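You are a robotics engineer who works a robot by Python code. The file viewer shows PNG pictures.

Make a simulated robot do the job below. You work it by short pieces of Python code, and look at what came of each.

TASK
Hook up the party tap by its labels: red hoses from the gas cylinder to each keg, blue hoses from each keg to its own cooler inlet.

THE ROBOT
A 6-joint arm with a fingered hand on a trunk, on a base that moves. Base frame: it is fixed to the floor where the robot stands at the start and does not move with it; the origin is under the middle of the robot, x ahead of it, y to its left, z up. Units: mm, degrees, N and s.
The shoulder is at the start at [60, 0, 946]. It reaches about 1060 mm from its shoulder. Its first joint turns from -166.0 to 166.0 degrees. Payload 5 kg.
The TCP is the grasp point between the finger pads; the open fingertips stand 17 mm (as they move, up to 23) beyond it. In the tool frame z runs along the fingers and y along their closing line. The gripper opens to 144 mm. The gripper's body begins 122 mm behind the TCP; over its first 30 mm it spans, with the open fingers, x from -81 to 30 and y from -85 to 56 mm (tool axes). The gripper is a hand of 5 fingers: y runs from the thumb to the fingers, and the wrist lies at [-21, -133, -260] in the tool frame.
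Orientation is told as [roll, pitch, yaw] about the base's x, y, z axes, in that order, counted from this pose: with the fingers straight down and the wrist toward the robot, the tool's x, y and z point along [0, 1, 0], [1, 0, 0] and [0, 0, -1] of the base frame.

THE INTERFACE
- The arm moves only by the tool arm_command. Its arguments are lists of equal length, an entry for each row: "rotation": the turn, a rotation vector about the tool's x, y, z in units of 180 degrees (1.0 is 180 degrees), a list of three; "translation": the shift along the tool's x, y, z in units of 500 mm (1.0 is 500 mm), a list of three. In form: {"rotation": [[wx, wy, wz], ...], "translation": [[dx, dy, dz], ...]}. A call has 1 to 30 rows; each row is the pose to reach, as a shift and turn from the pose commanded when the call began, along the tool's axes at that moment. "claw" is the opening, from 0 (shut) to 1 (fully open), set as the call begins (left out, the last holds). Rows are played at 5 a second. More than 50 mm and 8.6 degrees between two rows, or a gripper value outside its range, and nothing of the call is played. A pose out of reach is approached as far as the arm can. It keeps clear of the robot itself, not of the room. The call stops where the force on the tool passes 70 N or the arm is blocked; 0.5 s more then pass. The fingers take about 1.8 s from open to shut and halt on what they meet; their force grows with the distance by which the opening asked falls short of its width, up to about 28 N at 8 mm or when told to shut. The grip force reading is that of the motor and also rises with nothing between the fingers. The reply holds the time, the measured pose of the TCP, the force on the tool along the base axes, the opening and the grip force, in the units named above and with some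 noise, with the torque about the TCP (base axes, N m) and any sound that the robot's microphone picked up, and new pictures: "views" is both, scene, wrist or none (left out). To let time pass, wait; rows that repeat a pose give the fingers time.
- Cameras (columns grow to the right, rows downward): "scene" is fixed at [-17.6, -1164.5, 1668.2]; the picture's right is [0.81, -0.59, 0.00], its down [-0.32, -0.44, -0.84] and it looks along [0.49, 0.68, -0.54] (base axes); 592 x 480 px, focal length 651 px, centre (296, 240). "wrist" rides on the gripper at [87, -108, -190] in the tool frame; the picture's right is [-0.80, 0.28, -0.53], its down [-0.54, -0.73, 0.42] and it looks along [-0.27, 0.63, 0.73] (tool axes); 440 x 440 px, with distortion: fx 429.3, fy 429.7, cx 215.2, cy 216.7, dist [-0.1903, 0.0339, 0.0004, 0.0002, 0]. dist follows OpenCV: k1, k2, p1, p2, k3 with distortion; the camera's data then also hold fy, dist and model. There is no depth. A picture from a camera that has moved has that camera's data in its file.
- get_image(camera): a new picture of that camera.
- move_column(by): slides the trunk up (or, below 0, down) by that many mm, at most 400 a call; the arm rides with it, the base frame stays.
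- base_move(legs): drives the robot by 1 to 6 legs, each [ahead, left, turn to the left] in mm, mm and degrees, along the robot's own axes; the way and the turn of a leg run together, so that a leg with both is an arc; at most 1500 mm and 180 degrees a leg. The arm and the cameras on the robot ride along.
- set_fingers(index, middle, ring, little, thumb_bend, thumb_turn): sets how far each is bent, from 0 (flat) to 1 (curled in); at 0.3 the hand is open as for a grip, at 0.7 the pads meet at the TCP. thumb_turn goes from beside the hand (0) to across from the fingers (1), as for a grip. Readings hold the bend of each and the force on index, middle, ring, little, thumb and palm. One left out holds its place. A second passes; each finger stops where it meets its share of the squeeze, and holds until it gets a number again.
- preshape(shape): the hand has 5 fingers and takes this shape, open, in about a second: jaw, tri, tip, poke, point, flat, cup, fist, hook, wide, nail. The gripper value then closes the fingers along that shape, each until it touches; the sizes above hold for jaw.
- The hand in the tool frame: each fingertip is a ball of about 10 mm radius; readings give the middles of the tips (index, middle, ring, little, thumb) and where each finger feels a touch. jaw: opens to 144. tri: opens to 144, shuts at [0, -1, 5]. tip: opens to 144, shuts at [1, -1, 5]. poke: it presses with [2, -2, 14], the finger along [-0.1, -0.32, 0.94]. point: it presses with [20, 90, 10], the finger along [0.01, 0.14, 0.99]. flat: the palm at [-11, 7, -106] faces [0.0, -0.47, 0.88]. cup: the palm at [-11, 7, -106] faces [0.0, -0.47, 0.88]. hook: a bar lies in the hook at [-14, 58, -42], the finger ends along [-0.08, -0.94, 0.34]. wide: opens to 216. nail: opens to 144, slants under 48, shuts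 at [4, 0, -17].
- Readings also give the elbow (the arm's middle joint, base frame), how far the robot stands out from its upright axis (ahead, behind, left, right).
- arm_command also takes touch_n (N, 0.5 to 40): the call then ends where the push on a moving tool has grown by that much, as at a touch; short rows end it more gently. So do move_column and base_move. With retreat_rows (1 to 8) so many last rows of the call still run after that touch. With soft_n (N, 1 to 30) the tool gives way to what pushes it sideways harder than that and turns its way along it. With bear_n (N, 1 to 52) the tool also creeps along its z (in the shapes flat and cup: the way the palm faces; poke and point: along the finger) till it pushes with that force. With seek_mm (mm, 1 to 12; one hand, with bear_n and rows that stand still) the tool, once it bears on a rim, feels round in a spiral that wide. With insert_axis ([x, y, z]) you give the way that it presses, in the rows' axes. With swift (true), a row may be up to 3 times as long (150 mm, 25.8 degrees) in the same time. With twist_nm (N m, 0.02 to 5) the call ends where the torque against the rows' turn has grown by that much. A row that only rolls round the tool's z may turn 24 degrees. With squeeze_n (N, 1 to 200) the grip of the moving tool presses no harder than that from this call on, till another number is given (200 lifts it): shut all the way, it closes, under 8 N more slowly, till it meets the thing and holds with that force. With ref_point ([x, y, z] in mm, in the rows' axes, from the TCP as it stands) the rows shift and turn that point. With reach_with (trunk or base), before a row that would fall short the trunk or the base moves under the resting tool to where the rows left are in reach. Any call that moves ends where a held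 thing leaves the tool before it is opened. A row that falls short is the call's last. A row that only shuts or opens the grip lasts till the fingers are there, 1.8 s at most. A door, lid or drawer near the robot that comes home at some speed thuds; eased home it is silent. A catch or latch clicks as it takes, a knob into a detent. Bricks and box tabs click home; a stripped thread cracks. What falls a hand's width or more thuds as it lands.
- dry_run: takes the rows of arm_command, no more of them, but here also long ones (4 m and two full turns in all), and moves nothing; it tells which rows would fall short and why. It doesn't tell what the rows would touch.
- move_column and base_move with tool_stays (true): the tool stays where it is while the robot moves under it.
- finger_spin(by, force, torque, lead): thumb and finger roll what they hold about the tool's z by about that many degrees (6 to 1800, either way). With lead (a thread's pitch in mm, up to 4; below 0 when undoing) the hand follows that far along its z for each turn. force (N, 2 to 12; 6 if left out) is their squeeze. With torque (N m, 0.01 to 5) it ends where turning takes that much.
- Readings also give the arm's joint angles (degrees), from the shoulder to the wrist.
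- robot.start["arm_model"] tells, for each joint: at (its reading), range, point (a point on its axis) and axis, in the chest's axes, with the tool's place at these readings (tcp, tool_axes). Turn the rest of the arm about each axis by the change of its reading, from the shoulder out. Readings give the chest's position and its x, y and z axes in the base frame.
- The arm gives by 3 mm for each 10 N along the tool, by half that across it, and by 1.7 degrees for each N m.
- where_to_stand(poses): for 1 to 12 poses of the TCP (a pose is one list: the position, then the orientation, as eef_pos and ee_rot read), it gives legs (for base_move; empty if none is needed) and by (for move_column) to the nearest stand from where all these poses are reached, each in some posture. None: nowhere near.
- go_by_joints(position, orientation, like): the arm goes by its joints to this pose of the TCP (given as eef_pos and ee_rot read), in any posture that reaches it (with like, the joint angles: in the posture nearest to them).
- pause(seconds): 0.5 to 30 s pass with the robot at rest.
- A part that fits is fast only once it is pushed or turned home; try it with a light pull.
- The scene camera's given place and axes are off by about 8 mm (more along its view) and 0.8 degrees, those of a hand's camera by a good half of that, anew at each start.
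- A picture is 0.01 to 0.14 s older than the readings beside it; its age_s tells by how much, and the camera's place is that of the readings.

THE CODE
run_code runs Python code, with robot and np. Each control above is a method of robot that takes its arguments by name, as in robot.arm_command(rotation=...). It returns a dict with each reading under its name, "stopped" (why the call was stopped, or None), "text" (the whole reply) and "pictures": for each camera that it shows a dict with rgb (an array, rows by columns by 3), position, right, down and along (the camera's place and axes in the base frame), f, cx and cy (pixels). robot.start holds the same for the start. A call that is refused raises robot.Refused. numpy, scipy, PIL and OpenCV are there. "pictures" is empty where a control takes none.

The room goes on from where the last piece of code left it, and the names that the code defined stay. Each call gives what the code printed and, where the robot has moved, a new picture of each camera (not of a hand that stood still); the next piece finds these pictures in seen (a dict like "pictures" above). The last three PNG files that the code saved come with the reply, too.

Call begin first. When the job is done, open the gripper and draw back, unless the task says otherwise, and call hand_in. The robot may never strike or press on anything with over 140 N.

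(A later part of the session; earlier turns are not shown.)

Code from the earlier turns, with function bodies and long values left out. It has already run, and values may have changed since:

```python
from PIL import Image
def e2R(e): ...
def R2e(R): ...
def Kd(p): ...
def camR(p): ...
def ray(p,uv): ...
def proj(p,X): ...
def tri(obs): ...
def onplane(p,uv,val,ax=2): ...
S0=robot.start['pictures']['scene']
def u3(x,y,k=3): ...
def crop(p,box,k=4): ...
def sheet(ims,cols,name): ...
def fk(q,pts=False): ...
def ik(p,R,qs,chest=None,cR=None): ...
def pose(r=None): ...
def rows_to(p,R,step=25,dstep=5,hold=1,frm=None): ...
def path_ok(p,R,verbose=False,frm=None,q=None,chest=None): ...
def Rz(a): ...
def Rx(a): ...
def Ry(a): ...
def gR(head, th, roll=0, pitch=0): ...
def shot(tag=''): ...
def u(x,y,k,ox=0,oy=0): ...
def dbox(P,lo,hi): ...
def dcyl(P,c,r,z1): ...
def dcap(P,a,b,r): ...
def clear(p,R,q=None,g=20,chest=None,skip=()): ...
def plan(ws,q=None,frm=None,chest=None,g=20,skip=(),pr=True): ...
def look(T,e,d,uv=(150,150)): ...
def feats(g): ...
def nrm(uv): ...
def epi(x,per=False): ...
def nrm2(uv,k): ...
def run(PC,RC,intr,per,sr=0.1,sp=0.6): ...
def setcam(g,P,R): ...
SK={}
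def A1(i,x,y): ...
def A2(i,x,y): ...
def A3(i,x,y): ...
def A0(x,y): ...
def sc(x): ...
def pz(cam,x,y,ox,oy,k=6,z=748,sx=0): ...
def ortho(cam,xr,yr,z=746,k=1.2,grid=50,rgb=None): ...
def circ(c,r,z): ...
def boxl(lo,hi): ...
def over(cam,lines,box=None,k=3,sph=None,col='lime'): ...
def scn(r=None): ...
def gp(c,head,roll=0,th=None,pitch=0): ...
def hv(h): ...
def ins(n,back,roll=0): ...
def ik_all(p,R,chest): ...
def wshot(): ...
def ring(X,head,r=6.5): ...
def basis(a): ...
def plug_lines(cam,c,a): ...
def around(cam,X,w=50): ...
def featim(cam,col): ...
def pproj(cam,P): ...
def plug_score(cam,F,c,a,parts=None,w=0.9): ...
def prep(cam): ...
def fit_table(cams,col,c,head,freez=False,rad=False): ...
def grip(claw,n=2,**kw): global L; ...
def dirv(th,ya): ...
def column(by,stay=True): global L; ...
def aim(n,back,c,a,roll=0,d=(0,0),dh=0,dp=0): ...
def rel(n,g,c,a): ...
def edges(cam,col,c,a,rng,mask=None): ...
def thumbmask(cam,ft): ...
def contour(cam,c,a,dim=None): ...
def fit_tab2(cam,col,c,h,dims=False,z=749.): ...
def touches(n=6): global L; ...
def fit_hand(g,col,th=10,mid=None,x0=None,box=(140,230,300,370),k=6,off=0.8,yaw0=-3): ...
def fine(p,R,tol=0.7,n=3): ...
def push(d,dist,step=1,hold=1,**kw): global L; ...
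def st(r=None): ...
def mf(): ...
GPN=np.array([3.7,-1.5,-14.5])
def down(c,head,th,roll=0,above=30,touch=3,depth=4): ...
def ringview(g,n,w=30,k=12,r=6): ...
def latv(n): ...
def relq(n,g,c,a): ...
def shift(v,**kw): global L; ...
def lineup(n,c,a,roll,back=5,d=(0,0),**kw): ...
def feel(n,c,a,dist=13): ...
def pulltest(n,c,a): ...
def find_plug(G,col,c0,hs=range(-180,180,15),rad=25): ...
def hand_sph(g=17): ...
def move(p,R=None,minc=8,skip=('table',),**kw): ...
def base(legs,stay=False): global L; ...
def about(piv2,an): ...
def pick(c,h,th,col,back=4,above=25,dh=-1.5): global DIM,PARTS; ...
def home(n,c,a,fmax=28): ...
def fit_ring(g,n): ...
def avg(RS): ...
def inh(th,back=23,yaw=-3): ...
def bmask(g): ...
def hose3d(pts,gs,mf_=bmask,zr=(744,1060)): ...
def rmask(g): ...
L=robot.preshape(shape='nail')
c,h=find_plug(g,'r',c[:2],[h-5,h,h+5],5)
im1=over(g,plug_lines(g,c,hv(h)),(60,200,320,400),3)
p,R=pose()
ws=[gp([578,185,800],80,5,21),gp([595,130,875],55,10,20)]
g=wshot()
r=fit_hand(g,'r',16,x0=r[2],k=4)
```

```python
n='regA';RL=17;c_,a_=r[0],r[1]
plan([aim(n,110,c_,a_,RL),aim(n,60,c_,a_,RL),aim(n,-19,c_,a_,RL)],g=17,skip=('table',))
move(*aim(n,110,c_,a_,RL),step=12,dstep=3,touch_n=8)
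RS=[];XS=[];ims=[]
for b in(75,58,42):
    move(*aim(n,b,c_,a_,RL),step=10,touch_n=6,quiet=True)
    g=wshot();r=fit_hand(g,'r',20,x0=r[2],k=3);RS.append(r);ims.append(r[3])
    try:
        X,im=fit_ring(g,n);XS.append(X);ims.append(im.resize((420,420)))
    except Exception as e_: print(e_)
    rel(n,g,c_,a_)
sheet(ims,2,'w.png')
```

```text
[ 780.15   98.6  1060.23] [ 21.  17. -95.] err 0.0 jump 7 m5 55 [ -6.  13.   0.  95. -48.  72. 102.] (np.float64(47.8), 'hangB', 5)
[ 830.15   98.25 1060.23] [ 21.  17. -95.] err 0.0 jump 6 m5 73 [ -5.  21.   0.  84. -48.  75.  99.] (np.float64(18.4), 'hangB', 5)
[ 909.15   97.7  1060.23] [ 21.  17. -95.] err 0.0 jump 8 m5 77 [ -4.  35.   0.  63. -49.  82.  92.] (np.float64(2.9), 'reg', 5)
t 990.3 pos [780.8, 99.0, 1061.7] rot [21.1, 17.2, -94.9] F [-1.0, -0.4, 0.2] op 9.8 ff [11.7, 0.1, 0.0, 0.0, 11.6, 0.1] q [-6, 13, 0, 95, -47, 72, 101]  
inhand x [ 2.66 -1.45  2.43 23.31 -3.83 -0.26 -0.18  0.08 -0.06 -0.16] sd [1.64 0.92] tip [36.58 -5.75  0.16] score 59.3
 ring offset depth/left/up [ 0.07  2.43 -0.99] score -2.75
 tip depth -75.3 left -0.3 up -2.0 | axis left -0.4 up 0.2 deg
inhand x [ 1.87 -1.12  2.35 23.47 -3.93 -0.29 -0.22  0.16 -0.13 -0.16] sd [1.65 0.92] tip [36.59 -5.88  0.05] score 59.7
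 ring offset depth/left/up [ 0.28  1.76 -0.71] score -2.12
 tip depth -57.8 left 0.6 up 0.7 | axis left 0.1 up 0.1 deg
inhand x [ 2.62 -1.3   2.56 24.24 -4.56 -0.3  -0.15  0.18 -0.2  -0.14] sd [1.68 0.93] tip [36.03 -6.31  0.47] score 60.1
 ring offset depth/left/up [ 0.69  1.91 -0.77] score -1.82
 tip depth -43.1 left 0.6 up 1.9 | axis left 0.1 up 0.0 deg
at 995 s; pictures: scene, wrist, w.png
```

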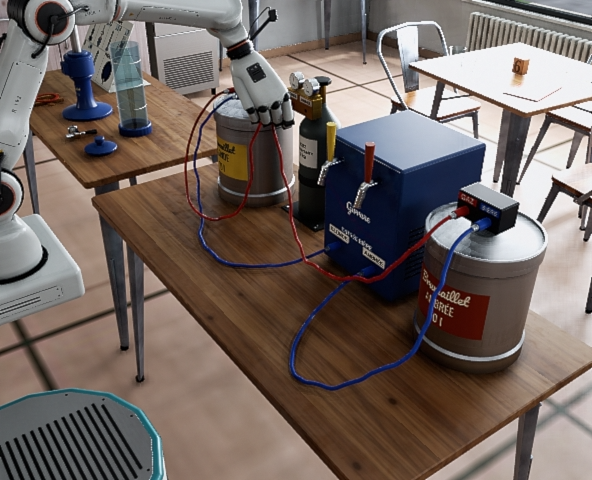

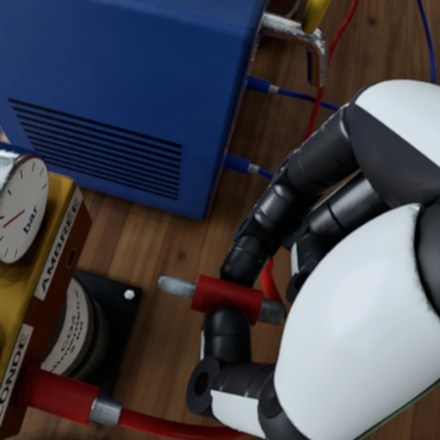

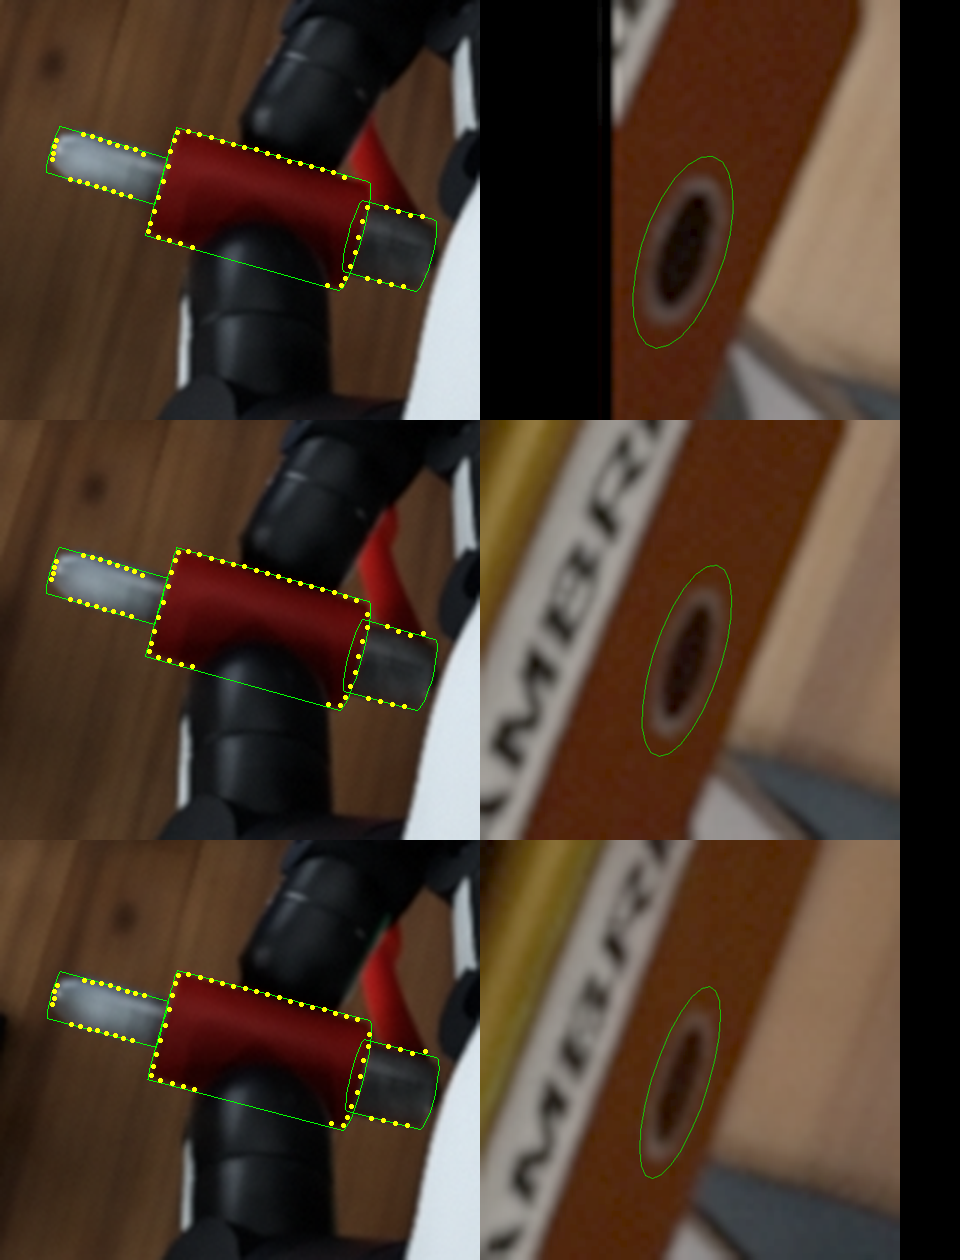

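```python
SK[n]=np.mean(XS,0);c_,a_=avg(RS)
print(clear(*aim(n,-19,c_,a_,RL),None,17,None,())[:3])
g=lineup(n,c_,a_,RL)
im1=crop(g,(90,220,290,440),3)
g,e=feel(n,c_,a_)
sheet([im1,crop(g,(90,220,290,440),3)],2,'w.png')
```

```text
avg tip [36.4  -5.98  0.23]
[(np.float64(2.7), 'reg', 5), (np.float64(6.4), 'plugRB', 5), (np.float64(13.3), 'cyl', 5)]
 tip depth -5.6 left -0.3 up 0.2 | axis left -0.0 up 0.1 deg
t 1002.4 pos [897.6, 98.4, 1060.5] rot [22.5, 17.2, -94.8] F [-3.0, -0.5, -0.4] op 9.8 ff [17.9, 0.0, 0.0, 0.0, 17.6, 0.0] q [-5, 32, 0, 69, -48, 78, 95]  
 tip depth 6.4 left -0.7 up 0.5 | axis left -0.1 up 0.1 deg
   [[5.5, 7.6, -15.8], None, None, None, [4.5, -10.0, -17.5]]
at 1002 s; pictures: scene, wrist, w.png
```

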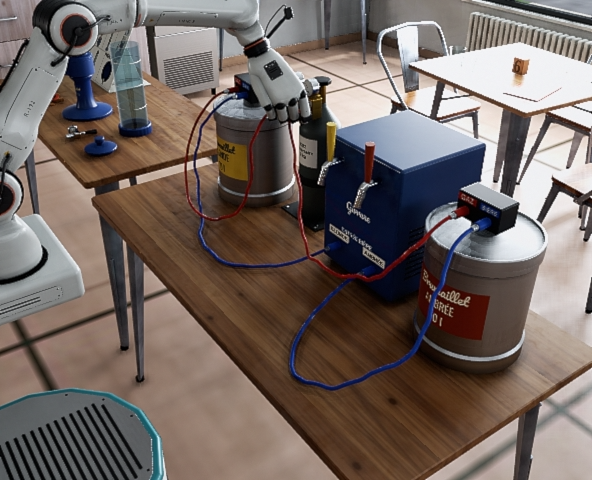

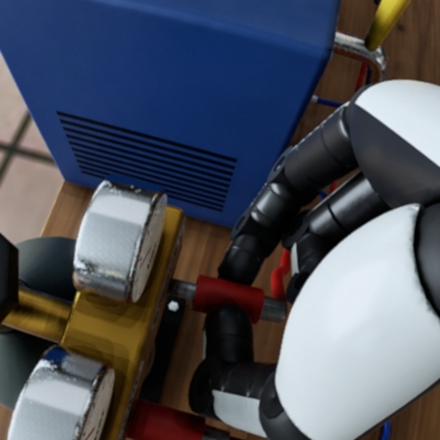

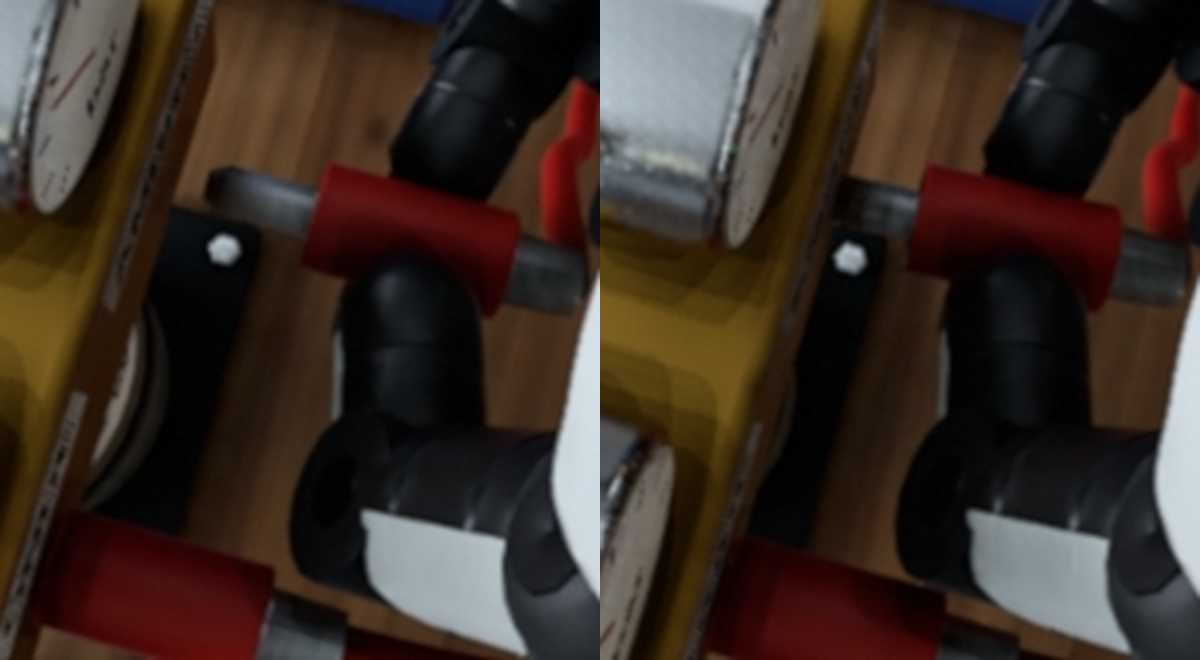

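```python
ok=home(n,c_,a_);print('snap',ok,L['touch'])
g=wshot();im1=crop(g,(90,220,290,440),3)
if ok:
    f_,e=pulltest(n,c_,a_);print(f_,e)
g=wshot();sheet([im1,crop(g,(90,220,290,440),3)],2,'w.png')
```

```text
t 1004.1 pos [899.4, 101.4, 1060.8] rot [22.6, 17.2, -94.7] F [-2.3, 1.1, 2.2] op 10.3 ff [26.8, 0.1, 0.0, 0.0, 27.8, 0.0] q [-5, 32, 0, 68, -48, 79, 95]  ['mean force: [-2.95, -1.17, 0.83]']
   rel [8.57 1.96 1.38]
t 1005.5 pos [901.5, 99.2, 1060.9] rot [22.6, 17.2, -94.6] F [-3.9, 0.1, 2.5] op 10.8 ff [26.5, 0.0, 0.0, 0.0, 28.5, 0.0] q [-5, 33, 0, 67, -48, 79, 95]  ['mean force: [-4.34, 1.43, 2.47]']
   rel [10.35  0.4   1.01]
t 1007.2 pos [904.7, 99.5, 1061.3] rot [22.5, 17.2, -94.6] F [-4.6, 0.9, 3.2] op 9.9 ff [25.2, 0.0, 0.0, 0.1, 27.5, 0.1] q [-5, 33, 0, 66, -48, 79, 95]  ['mean force: [-2.58, 1.33, 3.19]']
   rel [13.92  0.83  1.49]
t 1008.6 pos [905.0, 99.6, 1061.4] rot [22.5, 17.2, -94.6] F [-9.9, 2.1, 2.5] op 9.8 ff [25.0, 0.0, 0.0, 0.0, 26.9, 0.0] q [-5, 33, 0, 66, -48, 79, 94]  ['mean force: [-9.31, 1.8, 2.35]']
   rel [14.25  0.94  1.63]
t 1010.0 pos [906.3, 99.6, 1060.6] rot [22.5, 17.2, -94.6] F [-9.1, 1.8, 2.0] op 9.9 ff [24.7, 0.0, 0.0, 0.1, 26.9, 0.0] q [-5, 34, 0, 66, -48, 80, 94]  ['mean force: [-9.92, 2.27, 2.2]']
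   rel [14.92  0.93  1.81]
t 1011.4 pos [906.7, 99.2, 1060.9] rot [22.7, 17.2, -94.8] F [-13.4, 1.7, 1.8] op 9.9 ff [25.2, 0.1, 0.0, 0.0, 26.9, 0.1] q [-5, 34, 0, 65, -48, 80, 94]  ['mean force: [-13.11, 1.16, 2.12]']
   rel [16.    0.23  1.48]
t 1012.8 pos [909.6, 99.0, 1060.3] rot [22.7, 17.3, -94.9] F [-13.1, -0.2, 3.6] op 10.3 ff [26.1, 0.0, 0.0, 0.0, 27.7, 0.0] q [-5, 34, 0, 64, -48, 80, 94]  ['mean force: [-14.9, 0.21, 3.61]']
   rel [17.67 -0.19  1.05]
t 1014.2 pos [911.3, 98.2, 1061.7] rot [22.7, 17.3, -95.0] F [-14.9, -0.5, 3.3] op 10.4 ff [26.4, 0.0, 0.0, 0.1, 28.1, 0.1] q [-4, 35, 0, 64, -49, 80, 94]  ['mean force: [-15.84, 0.26, 2.74]']
   rel [19.58 -0.62  2.16]
t 1015.6 pos [913.3, 99.3, 1061.6] rot [22.7, 17.3, -94.9] F [-14.2, -0.7, 2.7] op 10.4 ff [26.7, 0.0, 0.0, 0.1, 28.0, 0.0] q [-4, 35, 0, 63, -49, 81, 94]  ['mean force: [-14.5, -0.37, 2.39]', 'heard: snap']
   rel [22.76  0.34  1.38]
t 1017.0 pos [915.1, 98.3, 1060.5] rot [22.7, 17.2, -95.1] F [-15.8, 0.0, 3.2] op 10.4 ff [26.9, 0.0, 0.1, 0.0, 28.1, 0.1] q [-4, 36, 0, 62, -49, 81, 94]  ['mean force: [-17.68, -0.61, 3.32]']
   rel [23.82 -1.03  1.58]
snap True [[6.4, 6.2, -14.7], None, None, None, [1.7, -9.9, -17.2]]
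t 1018.5 pos [914.9, 98.3, 1060.5] rot [22.7, 17.3, -95.0] F [-11.2, 0.2, 4.1] op 10.3 ff [26.5, 0.1, 0.1, 0.0, 27.9, 0.0] q [-4, 36, 0, 63, -49, 81, 94]  ['mean force: [-11.83, -0.03, 3.65]']
t 1020.0 pos [914.6, 99.0, 1061.8] rot [22.6, 17.1, -95.0] F [-5.0, 0.0, 3.7] op 10.3 ff [26.2, 0.0, 0.1, 0.0, 26.3, 0.0] q [-5, 35, 0, 63, -49, 81, 94]  ['mean force: [-3.84, -1.42, 3.29]']
t 1021.1 pos [914.3, 99.1, 1061.7] rot [22.6, 17.1, -94.9] F [-2.4, -1.8, 2.7] op 10.4 ff [26.5, 0.0, 0.1, 0.1, 26.2, 0.0] q [-5, 35, 0, 63, -49, 81, 94]  ['mean force: [-2.8, -0.74, 3.88]']
t 1022.2 pos [913.6, 97.4, 1062.2] rot [22.6, 17.1, -94.8] F [1.1, -0.2, 2.8] op 10.3 ff [25.9, 0.0, 0.0, 0.0, 25.9, 0.0] q [-4, 35, 0, 63, -49, 81, 94]  ['mean force: [0.02, -0.76, 2.72]']
t 1023.3 pos [913.1, 98.6, 1060.9] rot [22.4, 17.0, -94.7] F [5.4, 0.1, 4.4] op 10.3 ff [25.3, 0.0, 0.1, 0.1, 26.3, 0.1] q [-5, 35, 0, 64, -49, 81, 94]  ['mean force: [5.59, 0.17, 4.41]']
 tip depth 21.7 left 0.4 up 1.4 | axis left 0.0 up -0.0 deg
t 1024.4 pos [913.4, 98.6, 1061.0] rot [22.4, 17.0, -94.8] F [-0.4, 0.1, 2.7] op 10.3 ff [25.4, 0.1, 0.1, 0.0, 26.3, 0.0] q [-4, 35, 0, 63, -49, 81, 93]  ['mean force: [-0.22, 0.1, 2.97]']
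5.588676961392503 [21.74  0.43  1.37]
at 1024 s; pictures: scene, wrist, w.png
```

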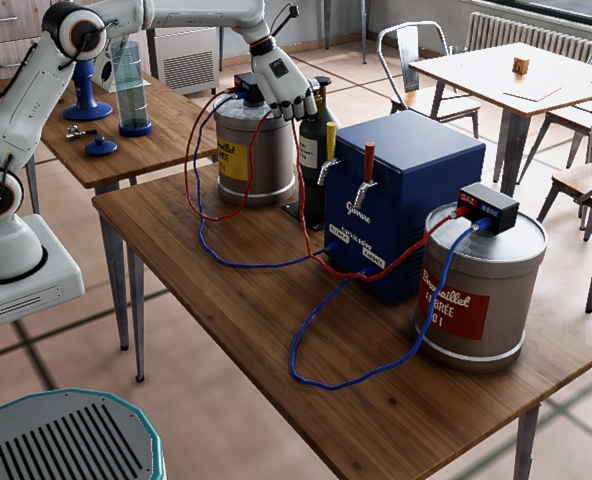

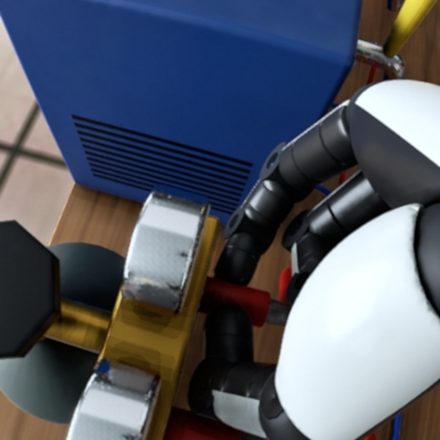

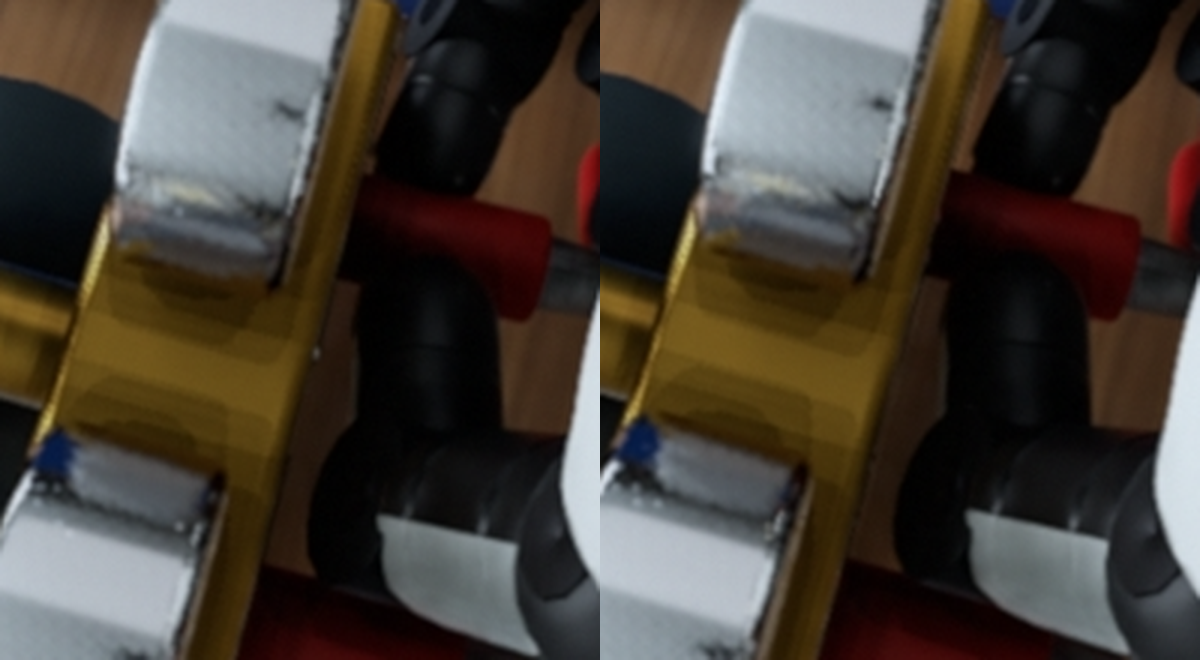

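```python
grip(0.18,4)
p,R=pose()
move(p+[-14,-8,30],minc=-3,step=5,touch_n=6)
move(p+[-75,-10,45],minc=0,step=12,touch_n=8)
gA=wshot()
move(p+[-130,20,45],minc=0,step=14,touch_n=8)
gB=wshot();S=scn()
sheet([Image.fromarray(x['rgb']).resize((770,770),Image.BICUBIC).point(lambda v:int(255*(v/255)**.7)) for x in(gA,gB)],2,'w.png')
```

```text
t 1026.2 pos [913.1, 98.5, 1060.1] rot [22.5, 17.3, -94.7] F [-0.8, 0.2, 0.7] op 26.3 ff [0.0, 0.1, 0.0, 0.0, 0.1, 0.0] q [-4, 35, 0, 64, -48, 80, 94]  ['mean force: [-0.24, -0.05, 1.22]']
  grip 0.1 tips [2.9, 22.5, -16.1] [2.9, -23.7, -17.9] touch None T [0.01, -0.02, 0.01]
t 1028.2 pos [899.0, 91.7, 1090.7] rot [22.4, 17.2, -94.8] F [0.1, 0.4, -0.4] op 26.3 ff [0.1, 0.0, 0.0, 0.0, 0.0, 0.0] q [-4, 32, 0, 64, -49, 83, 91]  
t 1031.0 pos [838.8, 87.7, 1104.7] rot [22.6, 17.2, -94.6] F [-0.4, 0.3, -0.8] op 26.3 ff [0.1, 0.0, 0.0, 0.0, 0.0, 0.0] q [-4, 20, 0, 79, -48, 79, 94]  
t 1034.0 pos [781.8, 119.5, 1104.1] rot [22.5, 17.2, -94.7] F [0.4, -0.3, 0.0] op 26.3 ff [0.0, 0.1, 0.0, 0.0, 0.0, 0.0] q [-8, 12, 0, 91, -49, 78, 100]
at 1034 s; pictures: scene, wrist, w.png
```

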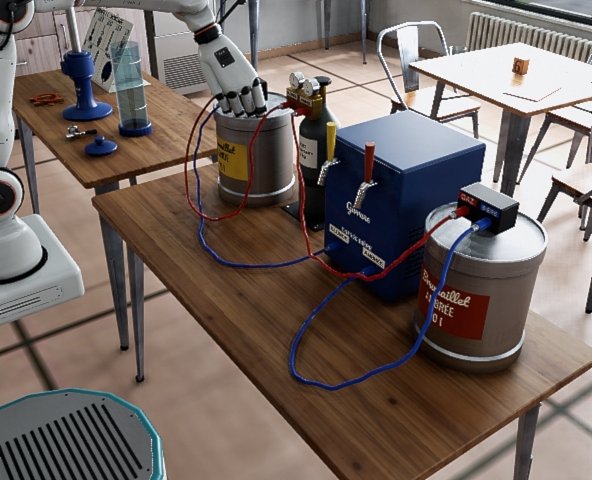

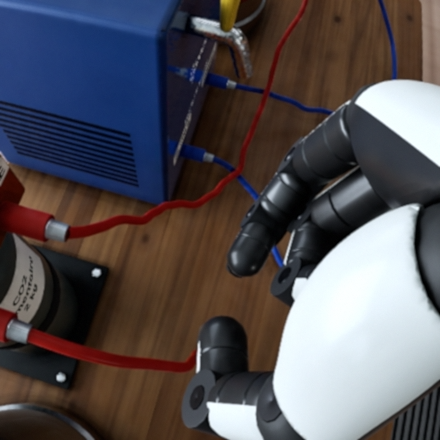

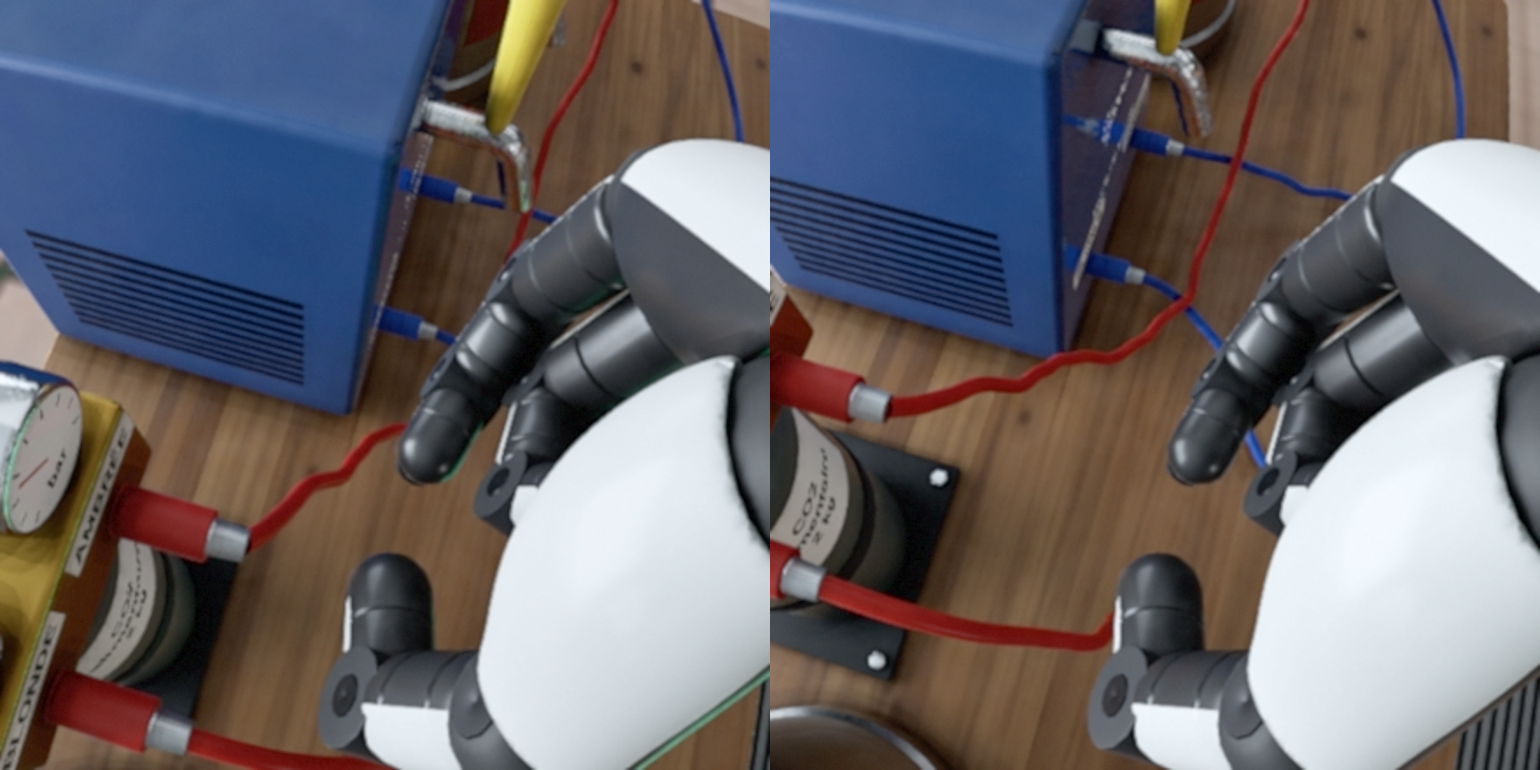

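```python
move(*gp([740,200,1150],0,10,22),quiet=True)
move(*gp([770,330,1140],0,10,25),quiet=True);st()
gC=wshot()
move(*gp([640,230,1160],0,0,20),quiet=True)
base([[-280,0,0]])
grip(1.0,6)
L=robot.pause(seconds=5);print(L['text'][-300:])
S=scn()
sheet([Image.fromarray(gC['rgb']).resize((880,880),Image.BICUBIC).point(lambda v:int(255*(v/255)**.7))],1,'w.png')
sheet([crop(S0,(150,50,570,410),2),crop(S,(150,50,570,410),2)],2,'s.png')
```

```text
t 1037.1 pos [771.3, 334.1, 1124.7] rot [24.9, 10.2, -89.8] F [0.2, -0.3, -0.5] op 26.3 ff [0.0, 0.0, 0.0, 0.0, 0.0, 0.0] q [-32, 21, 0, 77, -65, 97, 109]  
t 1041.1 pos [363.3, 231.5, 1145.9] rot [20.0, 0.0, -89.5] F [0.3, -0.3, -0.3] op 26.3 ff [0.0, 0.1, 0.1, 0.0, 0.1, 0.0] q [-33, 0, 0, 102, -74, 104, 102]  
  base [-185.5, 114.6, 0.3]
t 1047.3 pos [363.3, 230.9, 1146.0] rot [20.0, 0.0, -89.6] F [-0.2, 0.3, 0.6] op 130.5 ff [0.0, 0.1, 0.0, 0.0, 0.0, 0.0] q [-33, 0, 0, 102, -74, 104, 102]  ['mean force: [0.06, 0.12, -0.03]']
  grip 0.1 tips [0.2, 81.3, 4.3] [0.5, -83.4, 3.2] touch None T [-0.02, -0.03, -0.03]
7, 104.2, 102.5]
elbow: [-91.7, 138.2, 1429.8]
trunk travel left (down, up): [-486.0, 104.0]
robot x, y, heading: [-185.6, 114.5, 0.3]
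stands out: [575.0, 319.0, 319.0, 319.0]
chest position: [-184.1, 119.2, 1077.5]
chest axes: [[1.0, 0.0038, -0.0006], [-0.0038, 1.0, -0.0009], [0.0006, 0.0009, 1.0]]
at 1052 s; pictures: scene, wrist, w.png, s.png
```

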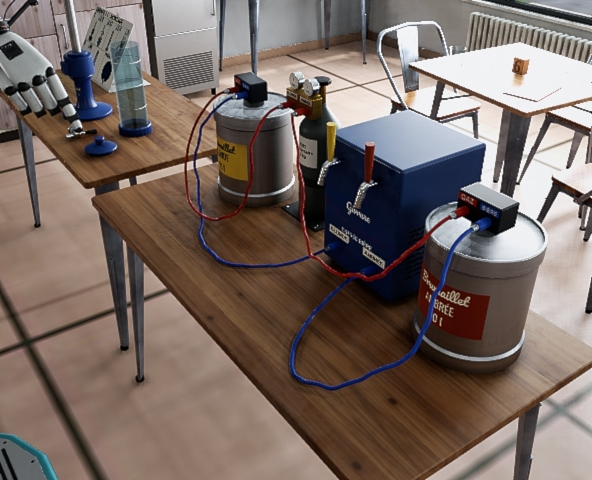

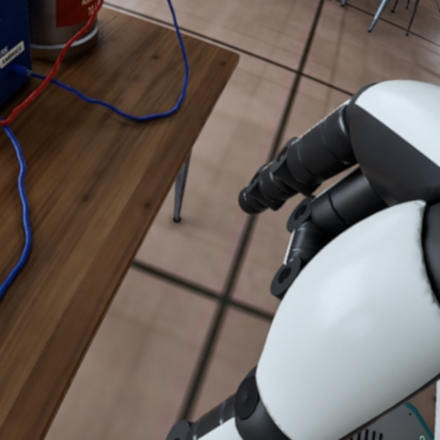

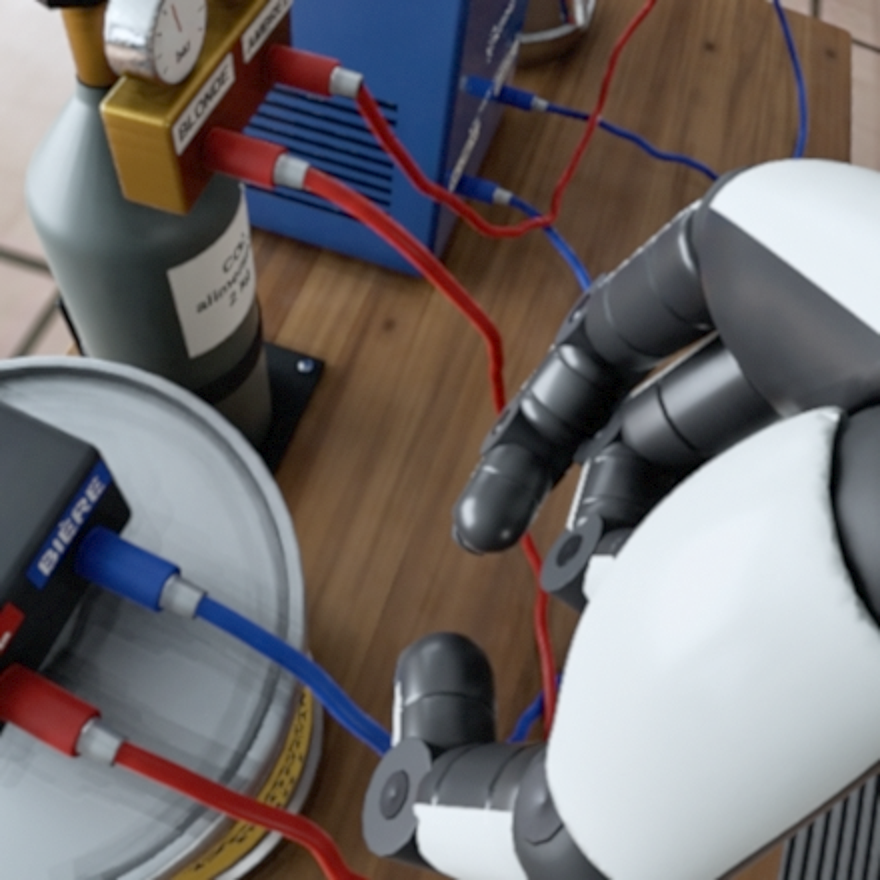

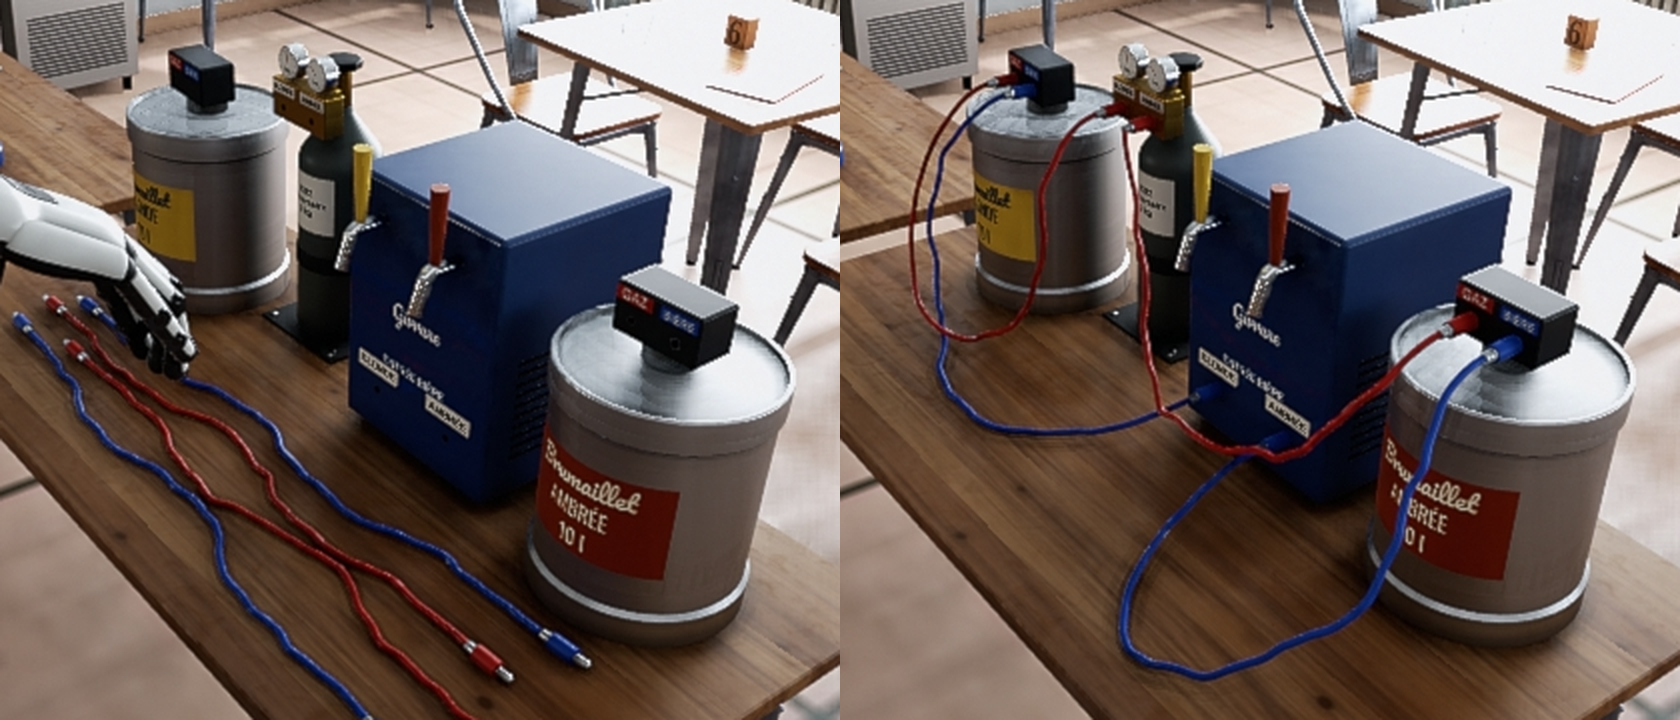

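Request:
hand_in()

```text
Handed in.
```

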